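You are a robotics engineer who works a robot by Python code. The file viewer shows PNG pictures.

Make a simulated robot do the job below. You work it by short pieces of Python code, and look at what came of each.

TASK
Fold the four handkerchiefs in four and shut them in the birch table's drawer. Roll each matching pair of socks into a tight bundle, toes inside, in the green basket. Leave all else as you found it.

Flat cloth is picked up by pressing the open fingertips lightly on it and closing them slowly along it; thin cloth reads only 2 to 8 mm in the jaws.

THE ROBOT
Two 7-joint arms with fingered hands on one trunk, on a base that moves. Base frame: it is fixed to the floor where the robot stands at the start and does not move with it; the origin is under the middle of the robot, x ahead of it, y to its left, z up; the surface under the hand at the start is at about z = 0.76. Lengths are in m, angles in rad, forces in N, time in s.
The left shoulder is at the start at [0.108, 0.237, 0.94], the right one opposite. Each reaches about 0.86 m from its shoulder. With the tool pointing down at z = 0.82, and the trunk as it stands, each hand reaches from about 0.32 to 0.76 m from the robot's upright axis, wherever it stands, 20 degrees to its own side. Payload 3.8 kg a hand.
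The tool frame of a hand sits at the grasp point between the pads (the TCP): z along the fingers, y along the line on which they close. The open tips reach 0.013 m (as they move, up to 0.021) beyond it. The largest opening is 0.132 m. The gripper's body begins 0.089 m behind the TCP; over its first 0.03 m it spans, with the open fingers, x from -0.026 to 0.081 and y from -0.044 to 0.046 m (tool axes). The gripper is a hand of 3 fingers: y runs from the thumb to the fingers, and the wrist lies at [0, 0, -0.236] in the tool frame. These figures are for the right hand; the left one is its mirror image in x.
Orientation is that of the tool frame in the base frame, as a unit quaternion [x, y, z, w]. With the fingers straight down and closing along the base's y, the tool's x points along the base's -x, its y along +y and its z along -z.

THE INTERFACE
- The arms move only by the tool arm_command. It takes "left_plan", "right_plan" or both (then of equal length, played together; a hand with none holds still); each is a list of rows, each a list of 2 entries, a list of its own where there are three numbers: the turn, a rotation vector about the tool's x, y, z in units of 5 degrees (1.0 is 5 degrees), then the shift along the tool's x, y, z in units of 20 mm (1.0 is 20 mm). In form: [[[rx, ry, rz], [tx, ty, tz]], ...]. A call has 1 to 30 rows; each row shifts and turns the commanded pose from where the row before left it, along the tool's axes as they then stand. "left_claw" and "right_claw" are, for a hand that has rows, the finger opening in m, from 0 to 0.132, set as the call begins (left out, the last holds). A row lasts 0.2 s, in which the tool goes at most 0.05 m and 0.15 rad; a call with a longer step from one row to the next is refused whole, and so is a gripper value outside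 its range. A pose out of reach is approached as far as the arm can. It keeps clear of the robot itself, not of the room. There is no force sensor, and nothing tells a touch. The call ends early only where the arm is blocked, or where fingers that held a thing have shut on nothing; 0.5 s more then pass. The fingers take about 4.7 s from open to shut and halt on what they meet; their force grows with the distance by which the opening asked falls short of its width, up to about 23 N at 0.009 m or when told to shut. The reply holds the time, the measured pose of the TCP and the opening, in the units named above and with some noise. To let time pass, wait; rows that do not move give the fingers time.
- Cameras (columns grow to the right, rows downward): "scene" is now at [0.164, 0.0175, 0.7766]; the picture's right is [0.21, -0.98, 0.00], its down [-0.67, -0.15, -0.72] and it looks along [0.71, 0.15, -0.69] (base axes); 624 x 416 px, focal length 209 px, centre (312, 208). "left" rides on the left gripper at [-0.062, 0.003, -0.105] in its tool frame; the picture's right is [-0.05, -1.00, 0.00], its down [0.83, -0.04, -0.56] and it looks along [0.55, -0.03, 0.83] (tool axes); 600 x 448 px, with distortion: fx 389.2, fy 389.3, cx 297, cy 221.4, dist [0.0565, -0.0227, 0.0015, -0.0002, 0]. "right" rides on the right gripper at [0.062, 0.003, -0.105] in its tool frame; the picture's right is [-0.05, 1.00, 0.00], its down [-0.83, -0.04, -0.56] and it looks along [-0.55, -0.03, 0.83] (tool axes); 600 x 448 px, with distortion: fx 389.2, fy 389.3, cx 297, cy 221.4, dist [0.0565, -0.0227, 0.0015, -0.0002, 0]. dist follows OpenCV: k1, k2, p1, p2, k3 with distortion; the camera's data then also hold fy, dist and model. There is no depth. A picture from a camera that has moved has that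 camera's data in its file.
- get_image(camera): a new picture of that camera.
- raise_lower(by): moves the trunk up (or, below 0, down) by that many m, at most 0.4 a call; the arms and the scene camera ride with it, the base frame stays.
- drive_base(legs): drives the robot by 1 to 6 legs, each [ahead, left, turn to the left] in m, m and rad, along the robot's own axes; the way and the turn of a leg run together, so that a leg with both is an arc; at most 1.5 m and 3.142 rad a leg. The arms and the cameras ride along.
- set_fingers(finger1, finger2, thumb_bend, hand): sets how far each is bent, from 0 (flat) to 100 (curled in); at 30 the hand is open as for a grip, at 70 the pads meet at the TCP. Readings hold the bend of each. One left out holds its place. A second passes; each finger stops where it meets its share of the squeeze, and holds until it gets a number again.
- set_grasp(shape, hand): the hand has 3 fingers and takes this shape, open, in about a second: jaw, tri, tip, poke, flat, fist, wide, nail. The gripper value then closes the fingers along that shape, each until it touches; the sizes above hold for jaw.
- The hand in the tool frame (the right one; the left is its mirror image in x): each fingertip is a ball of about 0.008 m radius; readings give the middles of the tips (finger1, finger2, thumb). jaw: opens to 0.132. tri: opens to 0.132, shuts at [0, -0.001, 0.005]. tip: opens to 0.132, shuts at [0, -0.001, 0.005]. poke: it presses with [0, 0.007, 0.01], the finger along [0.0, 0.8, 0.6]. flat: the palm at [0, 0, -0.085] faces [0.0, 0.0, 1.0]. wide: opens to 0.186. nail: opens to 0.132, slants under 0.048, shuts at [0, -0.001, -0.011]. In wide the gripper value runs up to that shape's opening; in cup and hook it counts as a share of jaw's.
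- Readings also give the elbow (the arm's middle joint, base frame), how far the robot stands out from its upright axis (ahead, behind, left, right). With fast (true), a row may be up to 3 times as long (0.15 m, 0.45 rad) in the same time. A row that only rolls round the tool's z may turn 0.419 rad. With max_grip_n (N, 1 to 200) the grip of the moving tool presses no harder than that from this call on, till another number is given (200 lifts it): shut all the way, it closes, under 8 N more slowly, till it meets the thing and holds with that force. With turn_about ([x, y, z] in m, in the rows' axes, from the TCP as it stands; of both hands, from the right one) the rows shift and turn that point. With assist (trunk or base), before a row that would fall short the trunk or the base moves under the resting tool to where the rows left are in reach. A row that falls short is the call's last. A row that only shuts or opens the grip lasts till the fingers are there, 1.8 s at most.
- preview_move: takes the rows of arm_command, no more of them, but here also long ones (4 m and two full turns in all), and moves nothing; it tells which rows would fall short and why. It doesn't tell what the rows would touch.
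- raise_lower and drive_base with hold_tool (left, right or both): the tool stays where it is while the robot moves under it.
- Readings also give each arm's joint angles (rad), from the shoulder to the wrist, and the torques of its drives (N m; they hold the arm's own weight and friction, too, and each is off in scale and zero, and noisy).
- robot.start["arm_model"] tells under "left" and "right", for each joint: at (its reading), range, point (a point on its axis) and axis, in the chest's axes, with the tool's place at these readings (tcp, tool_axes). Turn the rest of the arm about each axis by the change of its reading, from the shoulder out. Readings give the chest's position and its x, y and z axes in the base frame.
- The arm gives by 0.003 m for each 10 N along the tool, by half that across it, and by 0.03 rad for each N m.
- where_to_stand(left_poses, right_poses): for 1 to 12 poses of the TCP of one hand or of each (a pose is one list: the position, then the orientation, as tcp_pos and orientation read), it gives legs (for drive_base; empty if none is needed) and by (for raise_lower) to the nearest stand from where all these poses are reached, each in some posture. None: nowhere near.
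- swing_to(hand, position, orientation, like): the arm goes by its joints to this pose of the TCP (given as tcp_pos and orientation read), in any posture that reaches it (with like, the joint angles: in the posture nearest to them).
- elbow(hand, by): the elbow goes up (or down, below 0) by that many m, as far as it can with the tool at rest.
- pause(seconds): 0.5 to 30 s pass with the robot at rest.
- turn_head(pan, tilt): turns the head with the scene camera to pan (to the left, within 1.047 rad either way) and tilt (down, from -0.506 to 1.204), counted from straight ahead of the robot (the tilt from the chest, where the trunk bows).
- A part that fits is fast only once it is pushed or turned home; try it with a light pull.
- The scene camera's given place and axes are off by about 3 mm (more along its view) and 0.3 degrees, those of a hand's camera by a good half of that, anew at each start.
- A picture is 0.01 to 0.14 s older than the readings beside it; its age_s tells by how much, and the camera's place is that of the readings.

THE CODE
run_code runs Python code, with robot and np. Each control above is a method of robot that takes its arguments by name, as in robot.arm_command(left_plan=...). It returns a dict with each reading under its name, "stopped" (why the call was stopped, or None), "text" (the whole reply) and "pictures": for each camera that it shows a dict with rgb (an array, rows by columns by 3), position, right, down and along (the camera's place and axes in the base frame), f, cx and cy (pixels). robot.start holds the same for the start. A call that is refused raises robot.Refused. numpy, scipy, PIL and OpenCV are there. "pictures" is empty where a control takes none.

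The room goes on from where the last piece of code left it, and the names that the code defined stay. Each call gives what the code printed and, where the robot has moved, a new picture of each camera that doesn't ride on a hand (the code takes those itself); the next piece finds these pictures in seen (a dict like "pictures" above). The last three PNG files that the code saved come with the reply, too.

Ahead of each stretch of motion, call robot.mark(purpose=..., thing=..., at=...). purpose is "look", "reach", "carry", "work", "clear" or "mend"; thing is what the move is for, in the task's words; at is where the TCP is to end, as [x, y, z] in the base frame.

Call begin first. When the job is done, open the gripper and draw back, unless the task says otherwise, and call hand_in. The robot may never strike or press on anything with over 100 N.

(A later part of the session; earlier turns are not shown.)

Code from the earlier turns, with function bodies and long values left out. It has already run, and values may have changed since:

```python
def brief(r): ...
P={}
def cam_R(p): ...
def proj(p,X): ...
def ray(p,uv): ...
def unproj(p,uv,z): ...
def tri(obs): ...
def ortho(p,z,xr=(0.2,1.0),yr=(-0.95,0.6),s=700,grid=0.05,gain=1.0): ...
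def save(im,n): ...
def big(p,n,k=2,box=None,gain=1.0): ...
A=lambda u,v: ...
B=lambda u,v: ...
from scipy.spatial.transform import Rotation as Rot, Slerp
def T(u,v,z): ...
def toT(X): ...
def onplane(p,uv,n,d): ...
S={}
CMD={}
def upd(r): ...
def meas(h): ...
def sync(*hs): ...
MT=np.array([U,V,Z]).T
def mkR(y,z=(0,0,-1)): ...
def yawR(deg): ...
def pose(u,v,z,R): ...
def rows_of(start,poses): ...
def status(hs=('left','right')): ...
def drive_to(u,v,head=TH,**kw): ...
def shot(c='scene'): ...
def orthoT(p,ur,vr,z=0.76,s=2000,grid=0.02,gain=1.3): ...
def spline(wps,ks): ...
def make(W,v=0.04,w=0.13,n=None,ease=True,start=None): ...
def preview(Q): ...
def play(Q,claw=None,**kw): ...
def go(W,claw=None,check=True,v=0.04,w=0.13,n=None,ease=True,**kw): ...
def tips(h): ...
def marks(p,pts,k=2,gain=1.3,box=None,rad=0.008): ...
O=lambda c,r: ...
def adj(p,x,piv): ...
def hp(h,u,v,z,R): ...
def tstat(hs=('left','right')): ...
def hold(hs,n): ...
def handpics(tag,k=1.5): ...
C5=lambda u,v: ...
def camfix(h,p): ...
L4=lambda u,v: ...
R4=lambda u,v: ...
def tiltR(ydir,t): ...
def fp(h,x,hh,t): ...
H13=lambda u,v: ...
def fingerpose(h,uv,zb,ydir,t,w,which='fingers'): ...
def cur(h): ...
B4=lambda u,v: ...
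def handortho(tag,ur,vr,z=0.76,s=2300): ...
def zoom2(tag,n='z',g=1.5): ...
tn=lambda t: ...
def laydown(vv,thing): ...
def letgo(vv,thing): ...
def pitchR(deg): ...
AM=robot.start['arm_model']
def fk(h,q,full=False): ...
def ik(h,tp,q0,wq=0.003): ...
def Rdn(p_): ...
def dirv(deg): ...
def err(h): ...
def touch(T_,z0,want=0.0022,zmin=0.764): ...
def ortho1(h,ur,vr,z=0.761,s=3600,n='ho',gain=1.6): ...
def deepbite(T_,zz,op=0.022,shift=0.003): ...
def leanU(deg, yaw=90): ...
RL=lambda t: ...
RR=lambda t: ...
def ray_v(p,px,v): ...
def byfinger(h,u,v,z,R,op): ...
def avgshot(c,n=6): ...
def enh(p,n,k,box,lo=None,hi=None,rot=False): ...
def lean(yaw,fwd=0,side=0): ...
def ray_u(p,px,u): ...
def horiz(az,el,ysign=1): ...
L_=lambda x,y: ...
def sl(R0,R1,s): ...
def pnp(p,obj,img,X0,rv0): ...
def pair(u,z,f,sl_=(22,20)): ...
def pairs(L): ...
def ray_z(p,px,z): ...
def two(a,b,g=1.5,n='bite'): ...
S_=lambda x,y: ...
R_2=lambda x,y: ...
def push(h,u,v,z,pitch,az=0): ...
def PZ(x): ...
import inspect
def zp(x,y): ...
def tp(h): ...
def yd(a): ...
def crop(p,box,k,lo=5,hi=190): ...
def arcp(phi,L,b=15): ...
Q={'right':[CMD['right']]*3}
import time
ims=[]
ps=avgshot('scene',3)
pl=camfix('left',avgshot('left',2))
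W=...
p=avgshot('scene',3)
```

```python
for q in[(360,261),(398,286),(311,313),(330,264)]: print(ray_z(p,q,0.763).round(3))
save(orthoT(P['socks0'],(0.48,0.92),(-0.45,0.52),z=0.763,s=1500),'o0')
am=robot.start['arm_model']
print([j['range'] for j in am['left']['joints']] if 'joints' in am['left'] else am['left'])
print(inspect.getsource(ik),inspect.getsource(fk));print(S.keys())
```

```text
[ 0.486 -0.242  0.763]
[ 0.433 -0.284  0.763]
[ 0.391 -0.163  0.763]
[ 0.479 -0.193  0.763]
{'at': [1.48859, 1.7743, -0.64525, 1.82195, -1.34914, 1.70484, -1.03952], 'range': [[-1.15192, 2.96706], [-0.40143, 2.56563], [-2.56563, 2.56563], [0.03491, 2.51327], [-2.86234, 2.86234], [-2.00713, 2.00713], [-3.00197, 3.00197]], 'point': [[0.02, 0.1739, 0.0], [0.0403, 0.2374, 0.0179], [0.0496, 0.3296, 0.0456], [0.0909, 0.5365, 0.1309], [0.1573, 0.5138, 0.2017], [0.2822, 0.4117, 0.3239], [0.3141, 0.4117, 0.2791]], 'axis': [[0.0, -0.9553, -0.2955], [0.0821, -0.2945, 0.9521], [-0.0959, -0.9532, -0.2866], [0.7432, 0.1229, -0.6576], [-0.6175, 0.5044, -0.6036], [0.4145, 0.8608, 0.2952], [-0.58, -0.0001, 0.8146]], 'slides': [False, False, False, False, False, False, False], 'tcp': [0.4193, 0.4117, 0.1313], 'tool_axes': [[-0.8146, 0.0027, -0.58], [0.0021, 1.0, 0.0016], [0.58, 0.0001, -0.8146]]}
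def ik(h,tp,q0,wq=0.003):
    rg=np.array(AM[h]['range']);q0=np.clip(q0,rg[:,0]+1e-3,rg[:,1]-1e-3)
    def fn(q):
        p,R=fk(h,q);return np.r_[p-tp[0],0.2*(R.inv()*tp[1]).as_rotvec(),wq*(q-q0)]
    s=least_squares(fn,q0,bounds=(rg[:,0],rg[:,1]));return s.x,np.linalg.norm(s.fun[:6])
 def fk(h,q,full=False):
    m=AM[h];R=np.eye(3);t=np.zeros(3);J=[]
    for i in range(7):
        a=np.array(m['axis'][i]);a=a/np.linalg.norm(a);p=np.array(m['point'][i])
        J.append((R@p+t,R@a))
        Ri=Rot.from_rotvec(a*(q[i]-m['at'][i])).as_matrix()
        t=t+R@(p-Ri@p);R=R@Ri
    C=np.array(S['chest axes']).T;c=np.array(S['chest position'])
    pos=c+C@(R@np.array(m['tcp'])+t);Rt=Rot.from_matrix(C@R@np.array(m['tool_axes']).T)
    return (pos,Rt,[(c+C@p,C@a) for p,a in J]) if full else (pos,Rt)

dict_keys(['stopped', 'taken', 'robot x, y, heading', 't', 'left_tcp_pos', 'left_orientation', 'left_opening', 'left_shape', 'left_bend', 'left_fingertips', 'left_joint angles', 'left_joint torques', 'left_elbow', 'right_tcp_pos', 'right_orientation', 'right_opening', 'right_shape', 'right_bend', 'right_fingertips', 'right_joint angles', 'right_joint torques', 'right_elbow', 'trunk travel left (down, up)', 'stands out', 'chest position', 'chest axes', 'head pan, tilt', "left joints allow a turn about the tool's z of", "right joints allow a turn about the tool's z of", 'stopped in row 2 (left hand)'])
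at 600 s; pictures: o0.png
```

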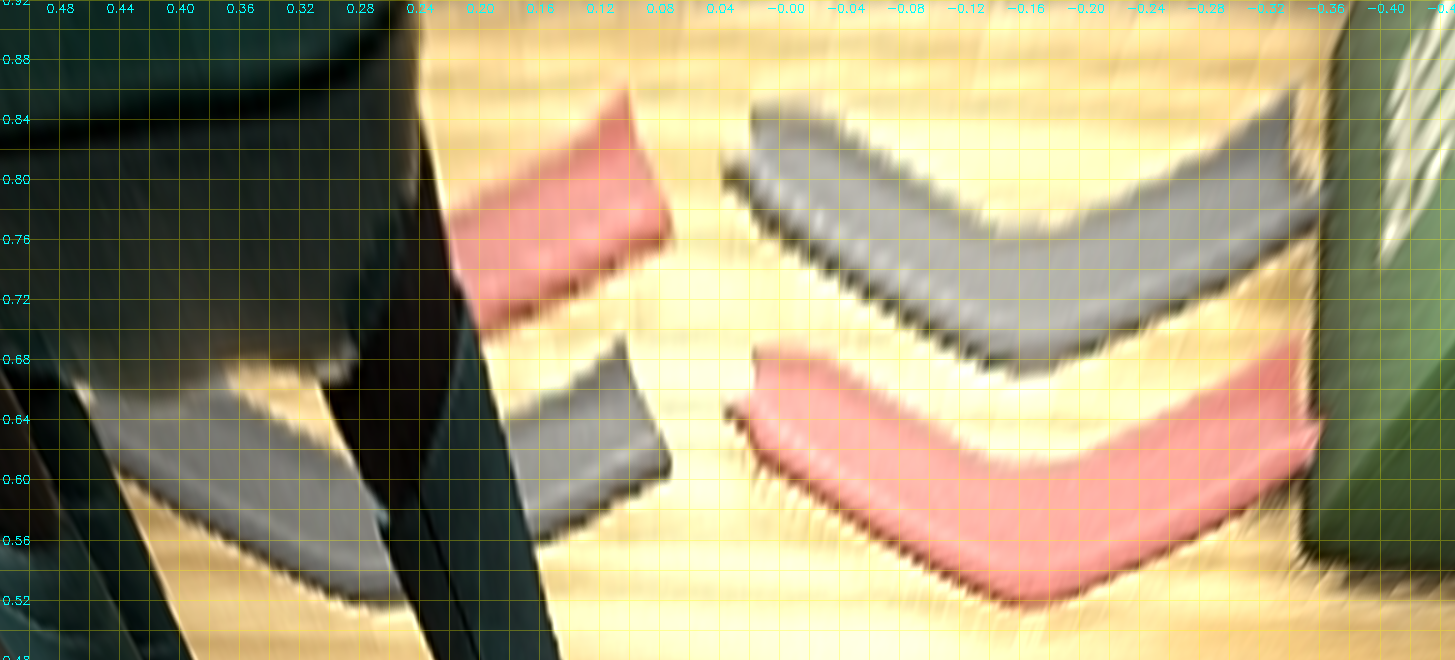

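```python
robot.mark(purpose='carry',thing='red sock',at=T(0.456,0.06,0.785).tolist())
W={'left':[hp('left',0.42,-0.035,0.925,tiltR(yd(-122),-15)),hp('left',0.44,0.03,0.85,tiltR(yd(-118),-3)),hp('left',0.46,0.068,0.808,tiltR(yd(-117),12)),hp('left',0.457,0.062,0.786,tiltR(yd(-117),15))]}
go(W,v=0.03,w=0.08);tstat(['left'])
p=avgshot('scene',3);big(p,'z_now',4,box=(80,160,430,330));big(shot('left'),'ll',1.4,gain=1.3)
```

```text
left true uvz [0.4564 0.0624 0.7865] err [-0.6  0.4  0.5] rot err [-0.1 -0.3  0. ] open 0.0 tips [[-11.7, 5.4, 5.5], [11.3, 3.9, 4.7], [-0.2, -6.1, 4.5]] tq [11.74, 3.8, 4.88, 1.3, -0.05, -0.13, 0.02]
at 603 s; pictures: scene, z_now.png, ll.png
```

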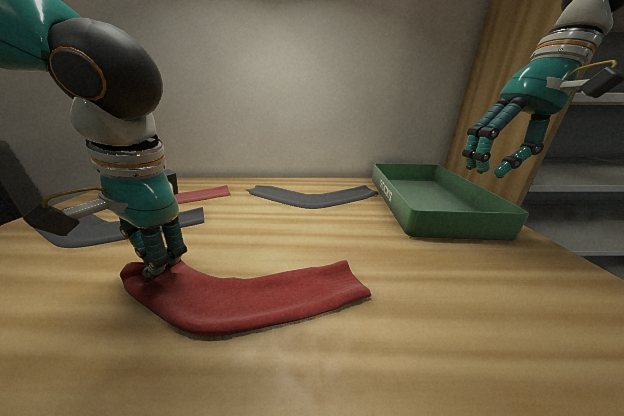

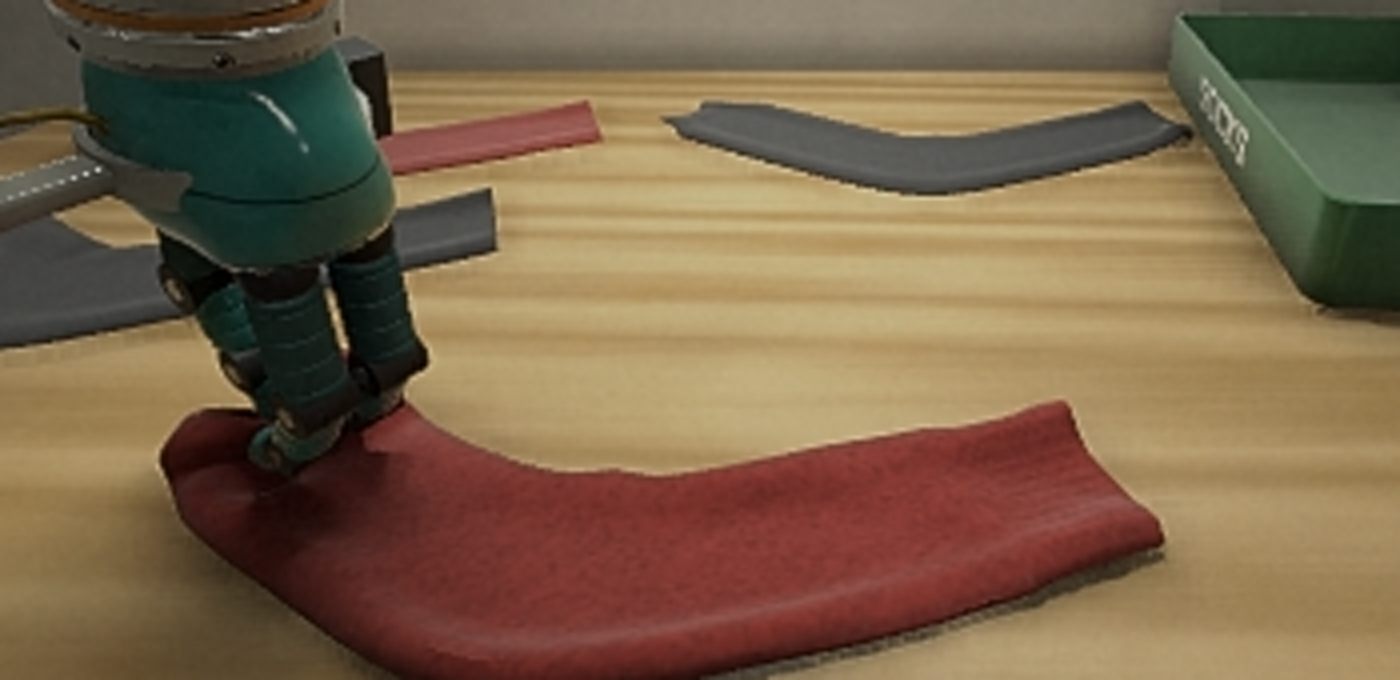

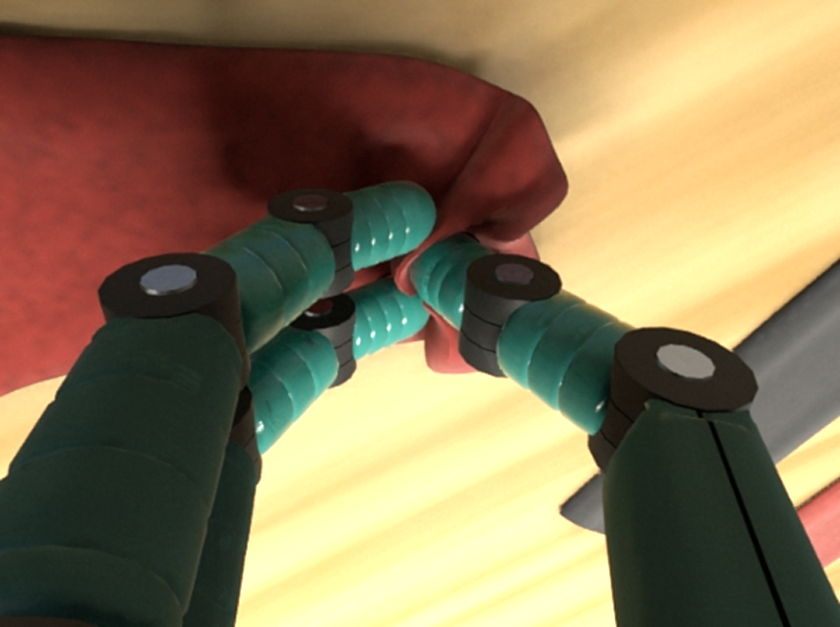

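```python
robot.mark(purpose='clear',thing='red sock',at=T(0.466,0.075,0.83).tolist())
d=np.array(yd(63));c=np.array([0.457,0.062])-0.012*d
go({'left':[hp('left',*c,0.7775,tiltR(yd(-117),2))]},n=3)
c2=c+0.021*d
Q=make({'left':[hp('left',*c2,0.7765,yawR(-117))]},n=7,ease=False)
play(Q,{'left':0.045});tstat(['left'])
a=shot('left')
go({'left':[hp('left',*(c2+0.002*d),0.83,yawR(-117))]},v=0.025)
two(a,shot('left'),1.3)
```

```text
left true uvz [0.4608 0.0702 0.7777] err [-0.3  0.2  1.2] rot err [-0.3 -0.  -0.1] open 0.0452 tips [[-12.8, 30.8, 5.2], [11.8, 31.1, 3.8], [-0.2, -31.7, 4.7]] tq [10.69, 4.34, 5.36, 0.59, 0.17, 0.04, 0.0]
at 607 s; pictures: scene, bite.png
```

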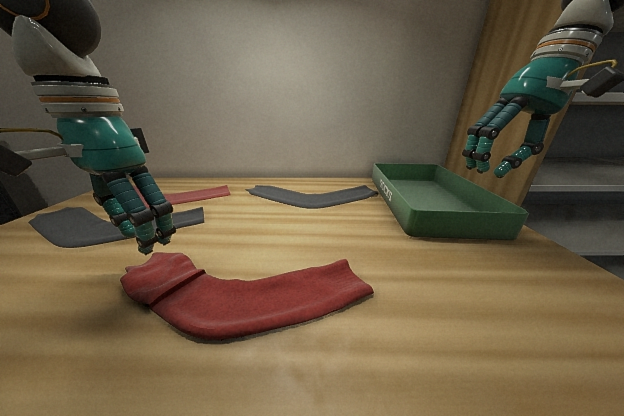

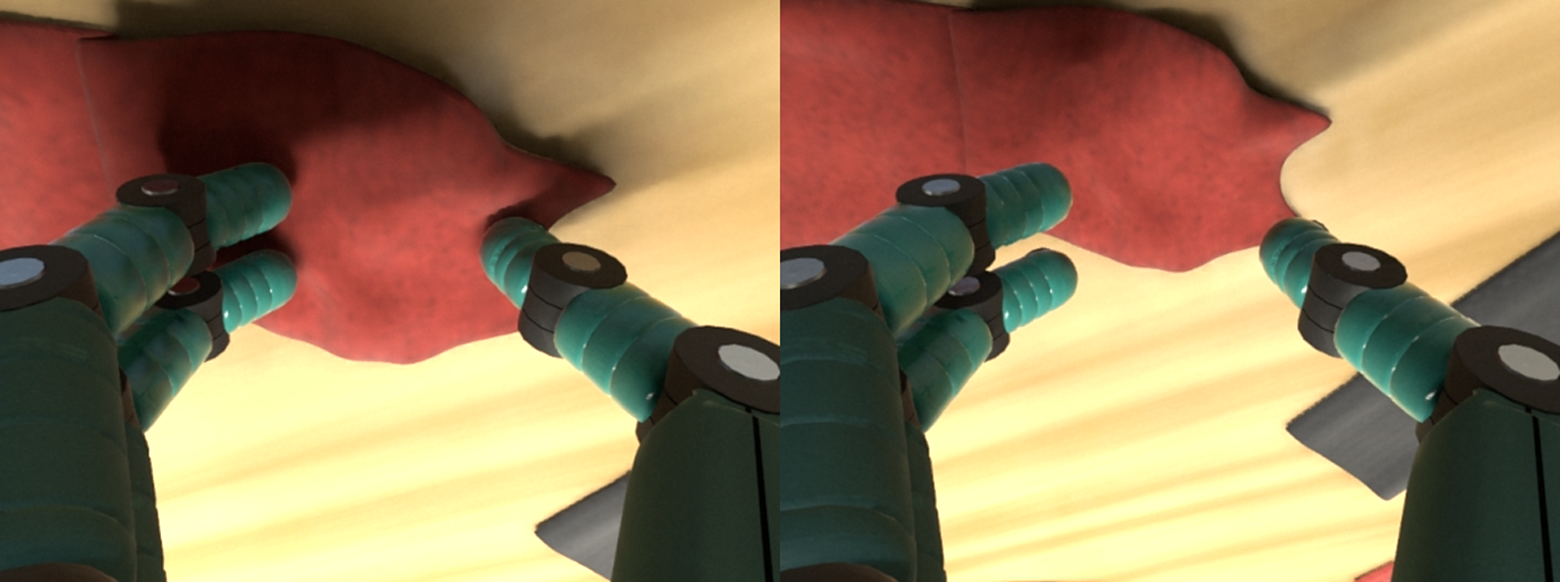

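```python
p=avgshot('scene',6);P['w1']=p
enh(p,'z_now',6,(100,230,390,360),lo=5,hi=170)
save(orthoT(p,(0.30,0.56),(-0.30,0.18),z=0.763,s=3000,gain=1.5),'o1')
ortho1('left',(0.36,0.54),(-0.06,0.16),z=0.763,s=5000,n='ho',gain=1.5);
```

```text
at 607 s; pictures: z_now.png, o1.png, ho.png
```

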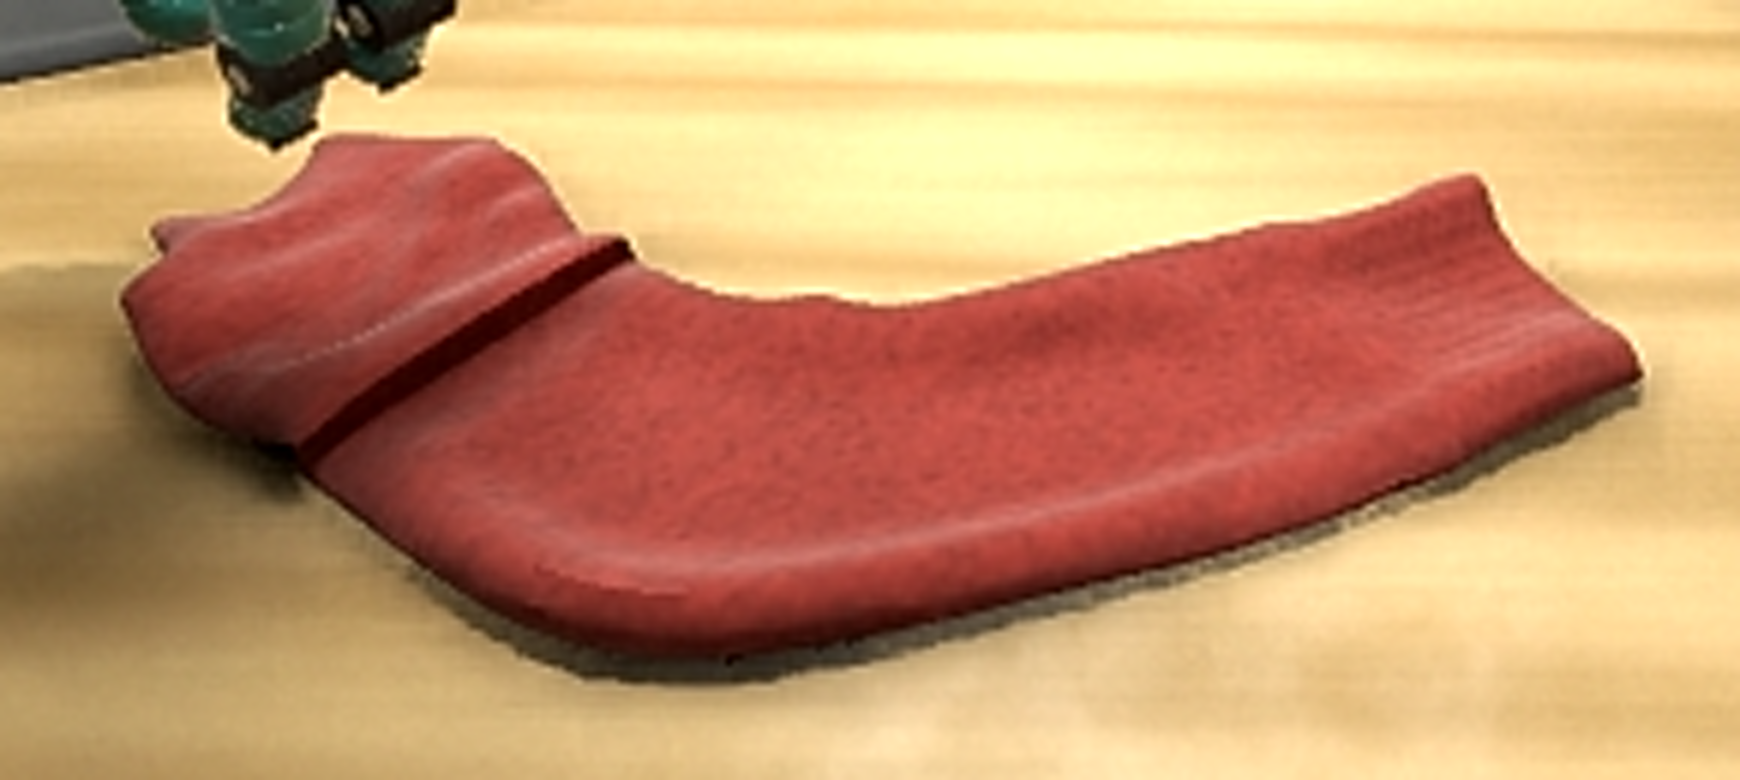

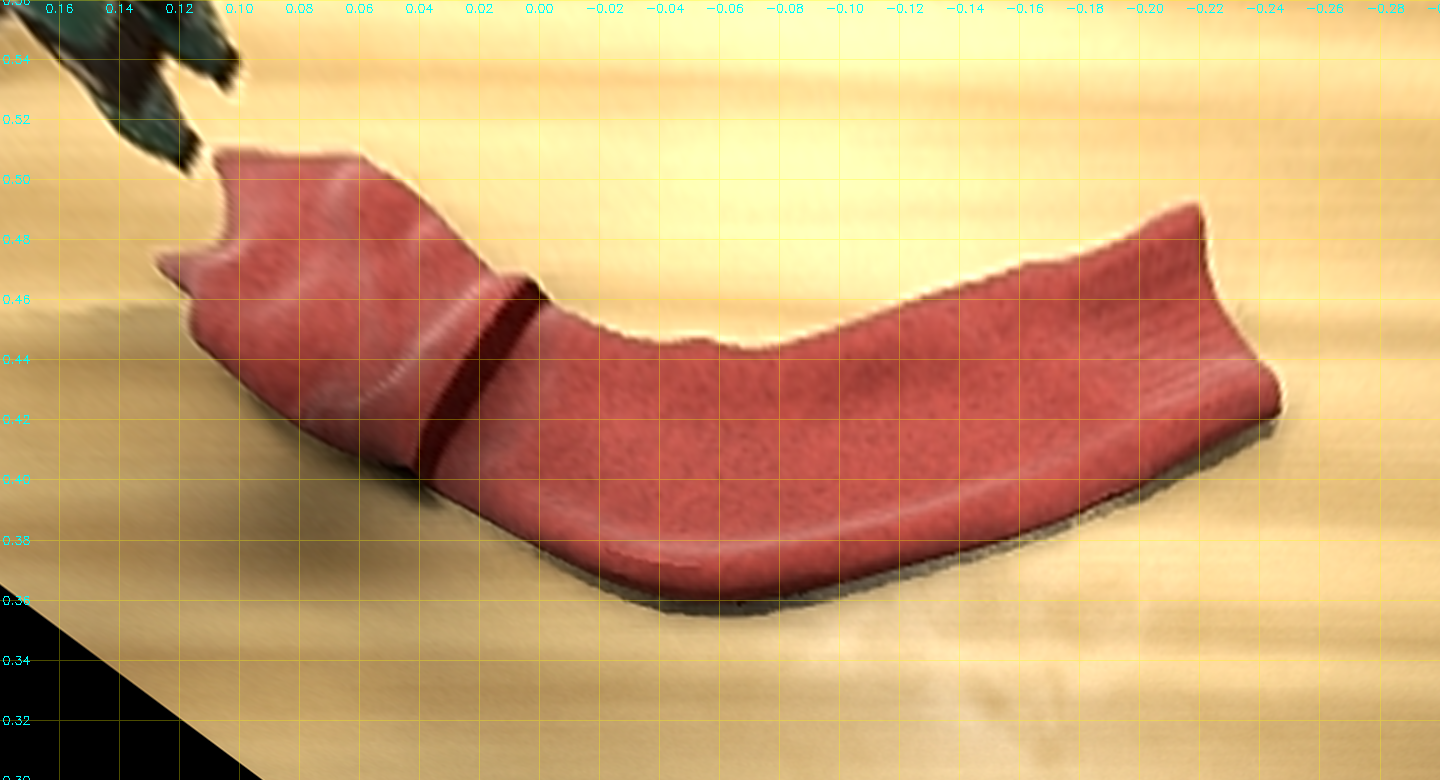

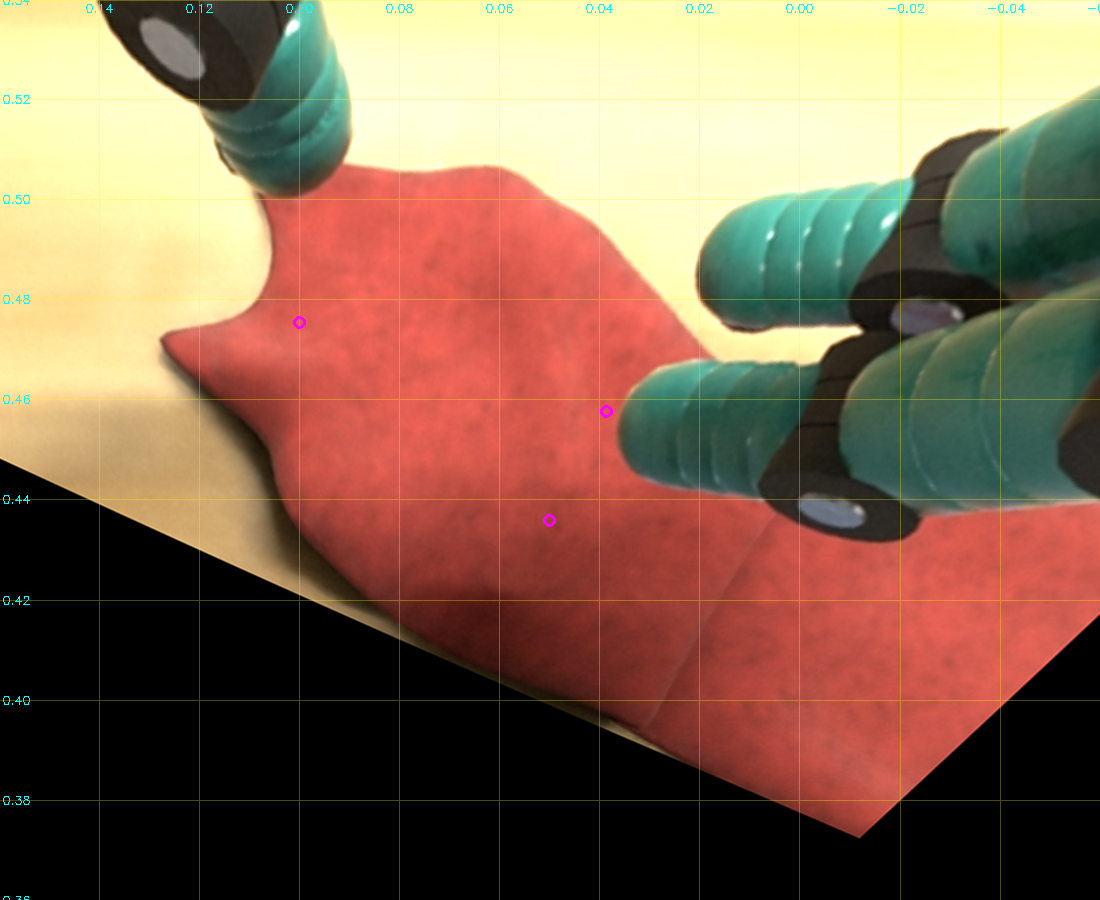

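```python
rg={h:np.array(AM[h]['range']) for h in('left','right')}
def chain(h,poses,q=None):
    q=np.array(S[h+'_joint angles']) if q is None else q;out=[]
    for tp_ in poses:
        q,e=ik(h,tp_,q);out.append((e,np.min(np.minimum(q-rg[h][:,0],rg[h][:,1]-q)),q.copy()))
    return out
vb=-0.163
for h,yaws,sg in(('left',(-117,-65),1),('right',(63,115),-1),('right',(-117,-65),1)):
  for yaw in yaws:
    s=''
    for dv in(-0.25,-0.1,0.05,0.2,0.3):
        q0=np.array(S[h+'_joint angles'])
        if h=='right' and sg==1: q0=q0.copy();q0[6]+=np.pi*(-1 if q0[6]>0 else 1)
        ps=[hp(h,0.44,vb+dv,0.80,tiltR(yd(yaw),sg*t)) for t in(0,-20,-45,-20,0,20,40,55,70)]
        o=chain(h,ps,q0)
        s+=' | dv %.2f '%dv+' '.join('%d/%.2f'%(o[i][0]*1000,o[i][1]) for i in(2,7,8))
    print(h,yaw,s)
print(S['stands out'],S['trunk travel left (down, up)'],toT(S['chest position']))
```

```text
left -117  | dv -0.25 0/0.57 93/0.00 124/0.00 | dv -0.10 0/0.94 0/0.00 32/0.00 | dv 0.05 0/0.76 0/0.06 0/0.00 | dv 0.20 0/0.51 0/0.00 0/0.00 | dv 0.30 0/0.37 0/0.00 0/0.00
left -65  | dv -0.25 0/0.67 133/0.00 172/0.00 | dv -0.10 0/0.44 50/0.00 87/0.00 | dv 0.05 0/0.25 0/0.00 19/0.00 | dv 0.20 0/0.31 0/0.07 0/0.00 | dv 0.30 0/0.19 0/0.00 0/0.00
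right 63  | dv -0.25 0/0.12 0/0.28 0/0.13 | dv -0.10 0/0.05 0/0.27 0/0.38 | dv 0.05 0/0.00 0/0.32 0/0.39 | dv 0.20 73/0.00 0/0.61 0/0.64 | dv 0.30 128/0.00 0/0.59 0/0.60
right 115  | dv -0.25 0/0.09 0/0.36 0/0.20 | dv -0.10 0/0.13 0/0.59 0/0.40 | dv 0.05 0/0.19 0/0.83 0/0.64 | dv 0.20 35/0.00 0/0.67 0/0.61 | dv 0.30 97/0.00 24/0.00 15/0.00
right -117  | dv -0.25 5/0.00 0/0.00 0/0.00 | dv -0.10 0/0.00 0/0.18 0/0.19 | dv 0.05 0/0.00 0/0.00 0/0.00 | dv 0.20 74/0.00 0/0.05 0/0.03 | dv 0.30 133/0.00 9/0.00 0/0.00
right -65  | dv -0.25 0/0.09 0/0.36 0/0.20 | dv -0.10 0/0.00 0/0.61 0/0.42 | dv 0.05 0/0.13 0/0.83 0/0.64 | dv 0.20 35/0.00 0/0.67 0/0.61 | dv 0.30 97/0.00 24/0.00 15/0.00
[0.59, 0.28, 0.55, 0.56] [-0.418, 0.064] [ 0.05022161 -0.16347272  1.1214    ]
at 607 s; pictures: none, as the robot has not moved
```

```python
robot.mark(purpose='mend',thing='pleat in the red sock',at=T(0.405,-0.075,0.775).tolist())
W={'right':[hp('right',0.47,-0.28,0.89,tiltR(yd(92),-8)),hp('right',0.408,-0.09,0.825,yawR(90)),hp('right',0.405,-0.075,0.79,yawR(90))],
   'left':[CMD['left'],hp('left',0.458,0.068,0.815,yawR(-117)),hp('left',0.456,0.066,0.79,yawR(-117))]}
go(W,claw={'right':0.025,'left':0.03})
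go({'right':[hp('right',0.405,-0.075,0.7735,yawR(90))],'left':[hp('left',0.456,0.066,0.7748,yawR(-117))]},n=3);tstat()
go({'left':[hp('left',0.468,0.089,0.7748,yawR(-117))]},n=5);tstat()
p=avgshot('scene',3);enh(p,'z_now',5,(80,220,390,360),lo=5,hi=170);handpics('sm',1.3)
```

```text
left true uvz [0.4554 0.0661 0.7764] err [-0.6  0.1  1.6] rot err [-0.3 -0.  -0.1] open 0.0306 tips [[-12.8, 22.5, 5.4], [11.4, 22.8, 5.5], [-0.3, -23.8, 3.3]] tq [10.29, 3.99, 4.71, 1.04, 0.04, 0.09, -0.01]
right true uvz [ 0.4051 -0.0753  0.7749] err [ 0.1 -0.3  1.4] rot err [0.  0.1 0.2] open 0.0236 tips [[12.0, 20.2, 6.1], [-12.3, 20.4, 6.3], [-0.9, -20.5, 4.2]] tq [12.65, 3.29, 6.14, 0.17, -0.03, 0.06, -0.03]
left true uvz [0.4675 0.0887 0.7763] err [-0.5 -0.3  1.5] rot err [-0.3 -0.   0. ] open 0.0308 tips [[-12.8, 22.5, 5.4], [11.4, 22.8, 5.5], [-0.3, -23.8, 3.3]] tq [10.85, 4.17, 4.89, 0.44, -0.03, -0.16, 0.08]
right true uvz [ 0.4052 -0.0751  0.7747] err [ 0.2 -0.1  1.2] rot err [0.  0.1 0.2] open 0.0244 tips [[11.6, 20.4, 5.6], [-12.3, 19.6, 5.1], [-0.5, -21.8, 4.0]] tq [12.87, 3.78, 5.83, 0.48, 0.03, -0.01, 0.08]
at 612 s; pictures: scene, z_now.png, hands.png
```

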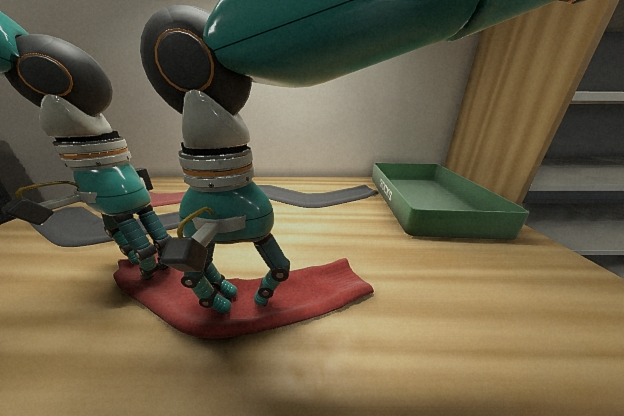

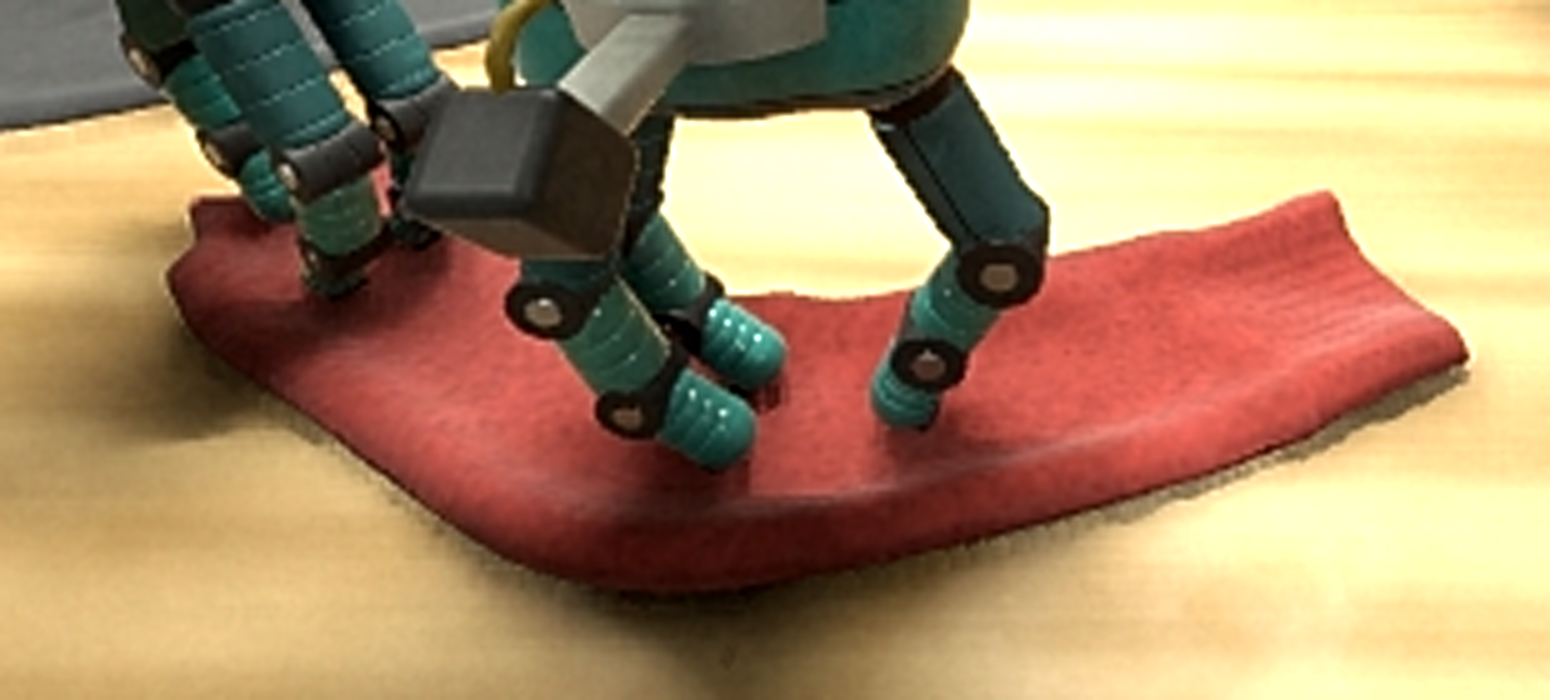

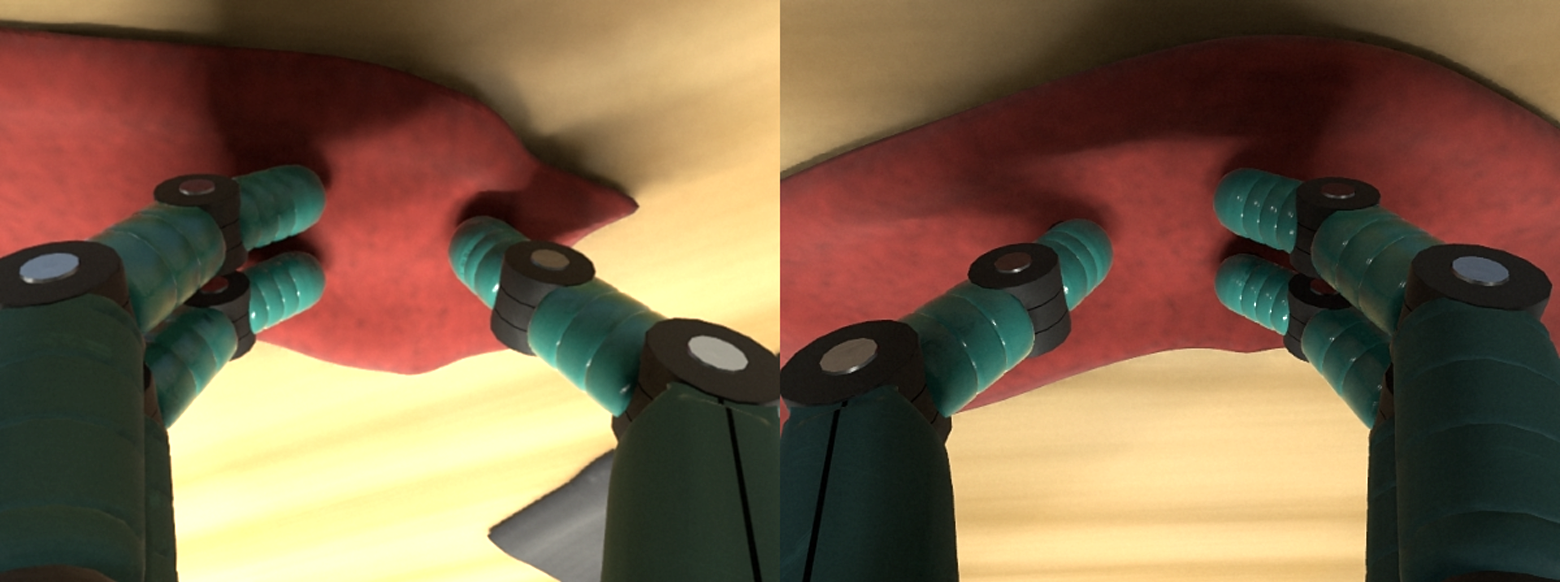

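```python
robot.mark(purpose='reach',thing='second red sock',at=T(0.77,0.40,0.85).tolist())
W={'left':[hp('left',0.475,0.087,0.81,yawR(-117)),hp('left',0.6,0.04,0.865,lean(-117,8)),hp('left',0.73,-0.015,0.87,lean(-117,16))],
   'right':[hp('right',0.41,-0.08,0.81,yawR(90)),hp('right',0.56,-0.19,0.865,lean(104,8)),hp('right',0.73,-0.27,0.87,lean(115,16))]}
go(W,claw={'left':0.035,'right':0.035})
p=avgshot('scene',6);P['w2']=p
save(orthoT(p,(0.30,0.56),(-0.30,0.18),z=0.763,s=3000,gain=1.5),'o1')
drive_to(0.024,0.25)
p=avgshot('scene',6);P['w3']=p
save(orthoT(p,(0.48,0.92),(0.0,0.52),z=0.763,s=2400,gain=1.4),'o2')
tstat()
```

```text
base uv [0.031 0.252 0.   ] head -0.3
left true uvz [0.7332 0.397  0.8703] err [0. 0. 0.] rot err [0. 0. 0.] open 0.0358 tips [[-11.1, 25.0, 5.4], [11.8, 24.3, 4.8], [0.7, -26.8, 4.4]] tq [17.97, 4.1, 4.77, -0.84, -0.05, 0.14, 0.05]
right true uvz [0.733  0.1414 0.8694] err [0. 0. 0.] rot err [0. 0. 0.] open 0.0352 tips [[11.4, 25.7, 5.4], [-11.9, 25.8, 4.8], [0.8, -26.8, 4.1]] tq [17.71, 5.17, 4.9, -1.24, -0.14, 0.16, 0.03]
at 620 s; pictures: scene, o1.png, o2.png
```

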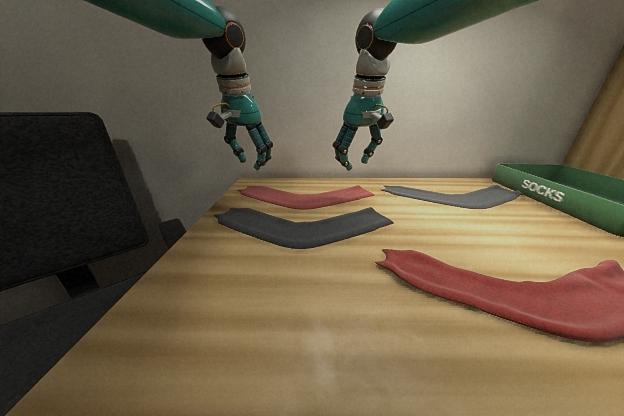

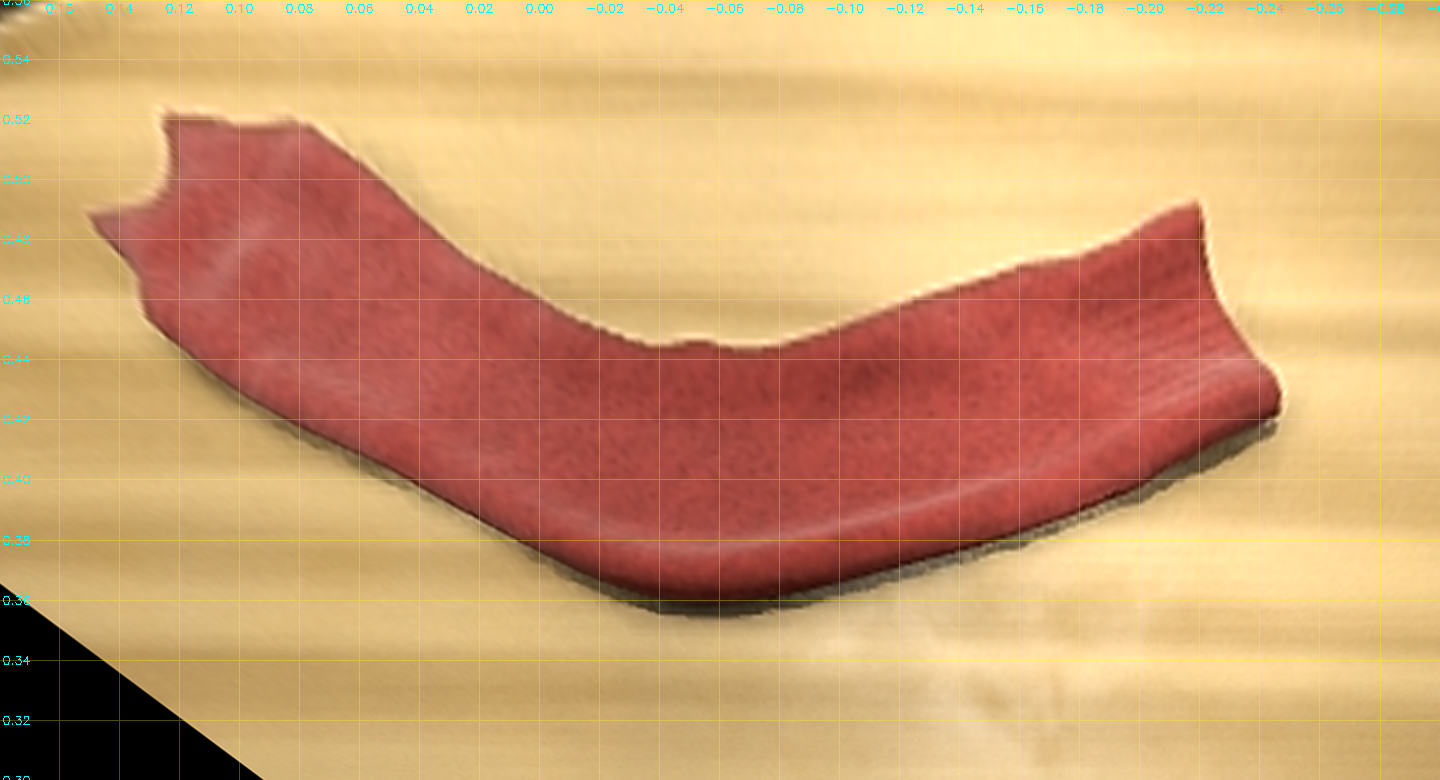

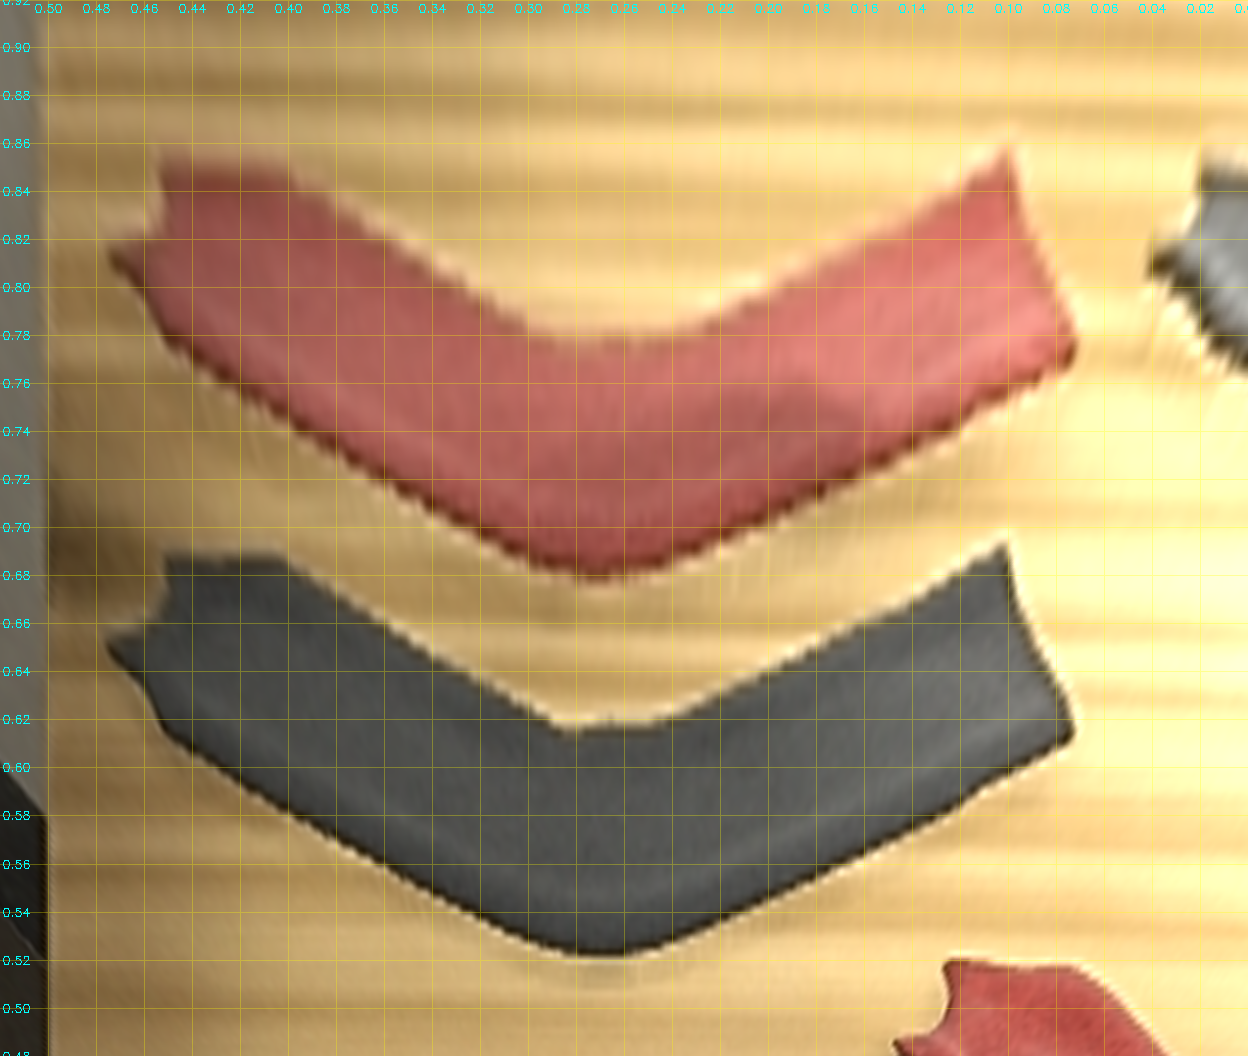

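```python
def pitchR(yaw,p,t=0):
    """closing dir yaw, pitched about it so that the fingertips point away from the robot by p, then tilt t"""
    R0=tiltR(yd(yaw),t);y=np.r_[yd(yaw),0.]
    s=1 if y[1]<0 else -1
    return Rot.from_rotvec(MT@(y*s*np.radians(p)))*R0
def lowpose(h,u,v,zt,R,op):
    tp_=np.array([[0.012,op/2+0.008,0.005],[-0.012,op/2+0.008,0.005],[0,-op/2-0.009,0.004]])
    return hp(h,u,v,zt-R.apply(tp_)[:,2].min(),R)
print(toT(pitchR(-117,15).apply([0,0,1])),toT(pitchR(115,15).apply([0,0,1])))
A={'left':(0.79,0.407,-117),'right':(0.788,0.13,115)}
for p0,p1 in((14,0),(16,3),(18,5)):
    W={h:[lowpose(h,a[0]-0.008,a[1],0.80,pitchR(a[2],p0,-3),0.04),lowpose(h,a[0],a[1],0.7685,pitchR(a[2],p0,-3),0.04),lowpose(h,a[0]-0.05,a[1],0.7685,pitchR(a[2],p1,-p1/5),0.04)] for h,a in A.items()}
    print(p0,p1,preview(make(W))[:300])
```

```text
[ 0.23060946 -0.11750139 -0.96592583] [ 0.23456972  0.10938165 -0.96592583]
14 0 left hand would fall short: row 3, 4, 5 (row 3: the arm is stretched; short by 0.021 m and 0.052 rad; the last pose is in reach with the trunk moved by -0.1 m; with assist the robot looks for a place from which the rows are in reach)
right hand would fall short: row 3, 4, 5 (row 3: the arm is stretc
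16 3 left hand would fall short: row 3, 4, 5 (row 3: the arm is stretched; short by 0.012 m and 0.035 rad; the last pose is in reach with the trunk moved by -0.05 m; with assist the robot looks for a place from which the rows are in reach)
right hand would fall short: row 3, 4, 5 (row 3: the arm is stret
18 5 left hand would fall short: row 3, 4, 5 (row 3: the arm is stretched; short by 0.005 m and 0.017 rad; the last pose is in reach with the trunk moved by -0.05 m; with assist the robot looks for a place from which the rows are in reach)
right hand would fall short: row 3, 4, 5 (row 3: the arm is stret
at 620 s; pictures: scene
```

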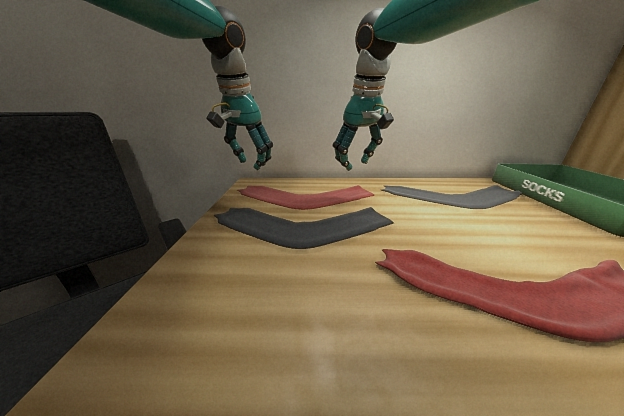

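```python
for p0,p1 in((21,5),(22,7),(23,9),(24,11)):
    W={h:[lowpose(h,a[0]-0.012,a[1],0.80,pitchR(a[2],p0,-p0/5),0.04),lowpose(h,a[0]-0.002,a[1],0.7685,pitchR(a[2],p0,-p0/5),0.04),lowpose(h,a[0]-0.057,a[1],0.7685,pitchR(a[2],p1,-p1/5),0.04)] for h,a in A.items()}
    print(p0,p1,preview(make(W))[:400])
print(pitchR(-117,20,-4).apply([[0.012,0.028,0.005],[-0.012,0.028,0.005],[0,-0.029,0.004]])[:,2])
```

```text
21 5 left hand would fall short: row 4, 5 (row 4: the arm is stretched; short by 0.01 m and 0.017 rad; the last pose is in reach with the trunk moved by -0.05 m; with assist the robot looks for a place from which the rows are in reach)
right hand would fall short: row 4, 5 (row 4: the arm is stretched; short by 0.011 m and 0.017 rad; the last pose is in reach with the trunk moved by -0.05 m; with assis
22 7 left hand would fall short: row 4, 5 (row 4: the arm is stretched; short by 0.018 m and 0.017 rad; another posture of the arm reaches the last pose; with assist the robot looks for a place from which the rows are in reach)
right hand would fall short: row 4, 5 (row 4: the arm is stretched; short by 0.018 m and 0.017 rad; the last pose is in reach with the trunk moved by -0.05 m; with assist the ro
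23 9 left hand would fall short: row 4, 5 (row 4: the arm is stretched; short by 0.012 m and 0.0 rad; another posture of the arm reaches the last pose; with assist the robot looks for a place from which the rows are in reach)
right hand would fall short: row 4, 5 (row 4: the arm is stretched; short by 0.012 m and 0.0 rad; another posture of the arm reaches the last pose; with assist the robot looks for
24 11 left hand would fall short: row 4, 5 (row 4: the arm is stretched; short by 0.003 m and 0.0 rad; another posture of the arm reaches the last pose; with assist the robot looks for a place from which the rows are in reach)
right hand would fall short: row 4, 5 (row 4: the arm is stretched; short by 0.005 m and 0.0 rad; another posture of the arm reaches the last pose; with assist the robot looks for
[ 0.00125261 -0.00695587 -0.00565055]
at 620 s; pictures: scene
```

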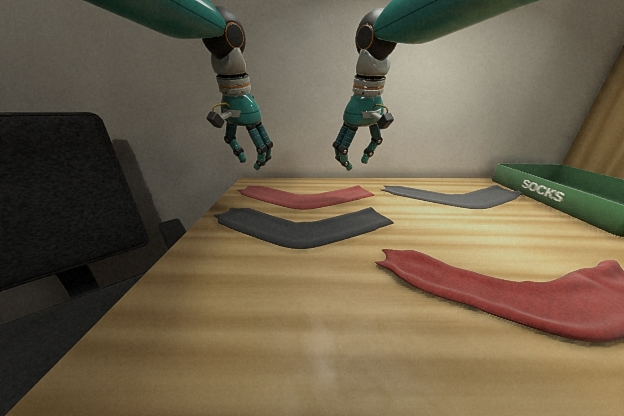

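```python
upd(robot.raise_lower(by=-0.065));sync();tstat();print(S['trunk travel left (down, up)'],toT(S['chest position']))
for p0,p1 in((17,3),(19,5),(21,7),(23,9)):
    W={h:[lowpose(h,a[0]-0.014,a[1],0.792,pitchR(a[2],p0,-p0/5),0.04),lowpose(h,a[0]-0.002,a[1],0.7685,pitchR(a[2],p0,-p0/5),0.04)] for h,a in A.items()}
    W2={h:W[h]+[lowpose(h,a[0]-0.057,a[1],0.7685,pitchR(a[2],p1,-p1/5),0.04)] for h,a in A.items()}
    t=preview(make(W))+preview(make(W2));print(p0,p1,t[:200])
    if 'short' not in t: break
handortho('fr',(0.68,0.88),(0.04,0.5),z=0.763,s=1700)
```

```text
left true uvz [0.7329 0.3967 0.8066] err [0. 0. 0.] rot err [0. 0. 0.] open 0.0358 tips [[-11.1, 25.0, 5.4], [11.8, 24.3, 4.8], [0.7, -26.8, 4.4]] tq [16.48, 4.44, 4.97, 2.1, -0.09, 0.21, 0.07]
right true uvz [0.7327 0.1403 0.8056] err [0. 0. 0.] rot err [0. 0. 0.] open 0.0352 tips [[11.4, 25.7, 5.4], [-11.9, 25.8, 4.8], [0.8, -26.8, 4.1]] tq [16.47, 4.48, 5.12, 1.86, -0.27, 0.27, 0.03]
[-0.353, 0.128] [0.07327704 0.24982139 1.0525    ]
17 3 every row is in reach
left fingertips at the last pose, as now bent (base frame): [[0.819, 0.256, 0.763], [0.837, 0.242, 0.77], [0.86, 0.29, 0.765]]
right fingertips at the last pose, as now bent (bas
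19 5 every row is in reach
left fingertips at the last pose, as now bent (base frame): [[0.819, 0.256, 0.763], [0.837, 0.242, 0.771], [0.86, 0.29, 0.765]]
right fingertips at the last pose, as now bent (ba
at 621 s; pictures: scene, ho.png
```

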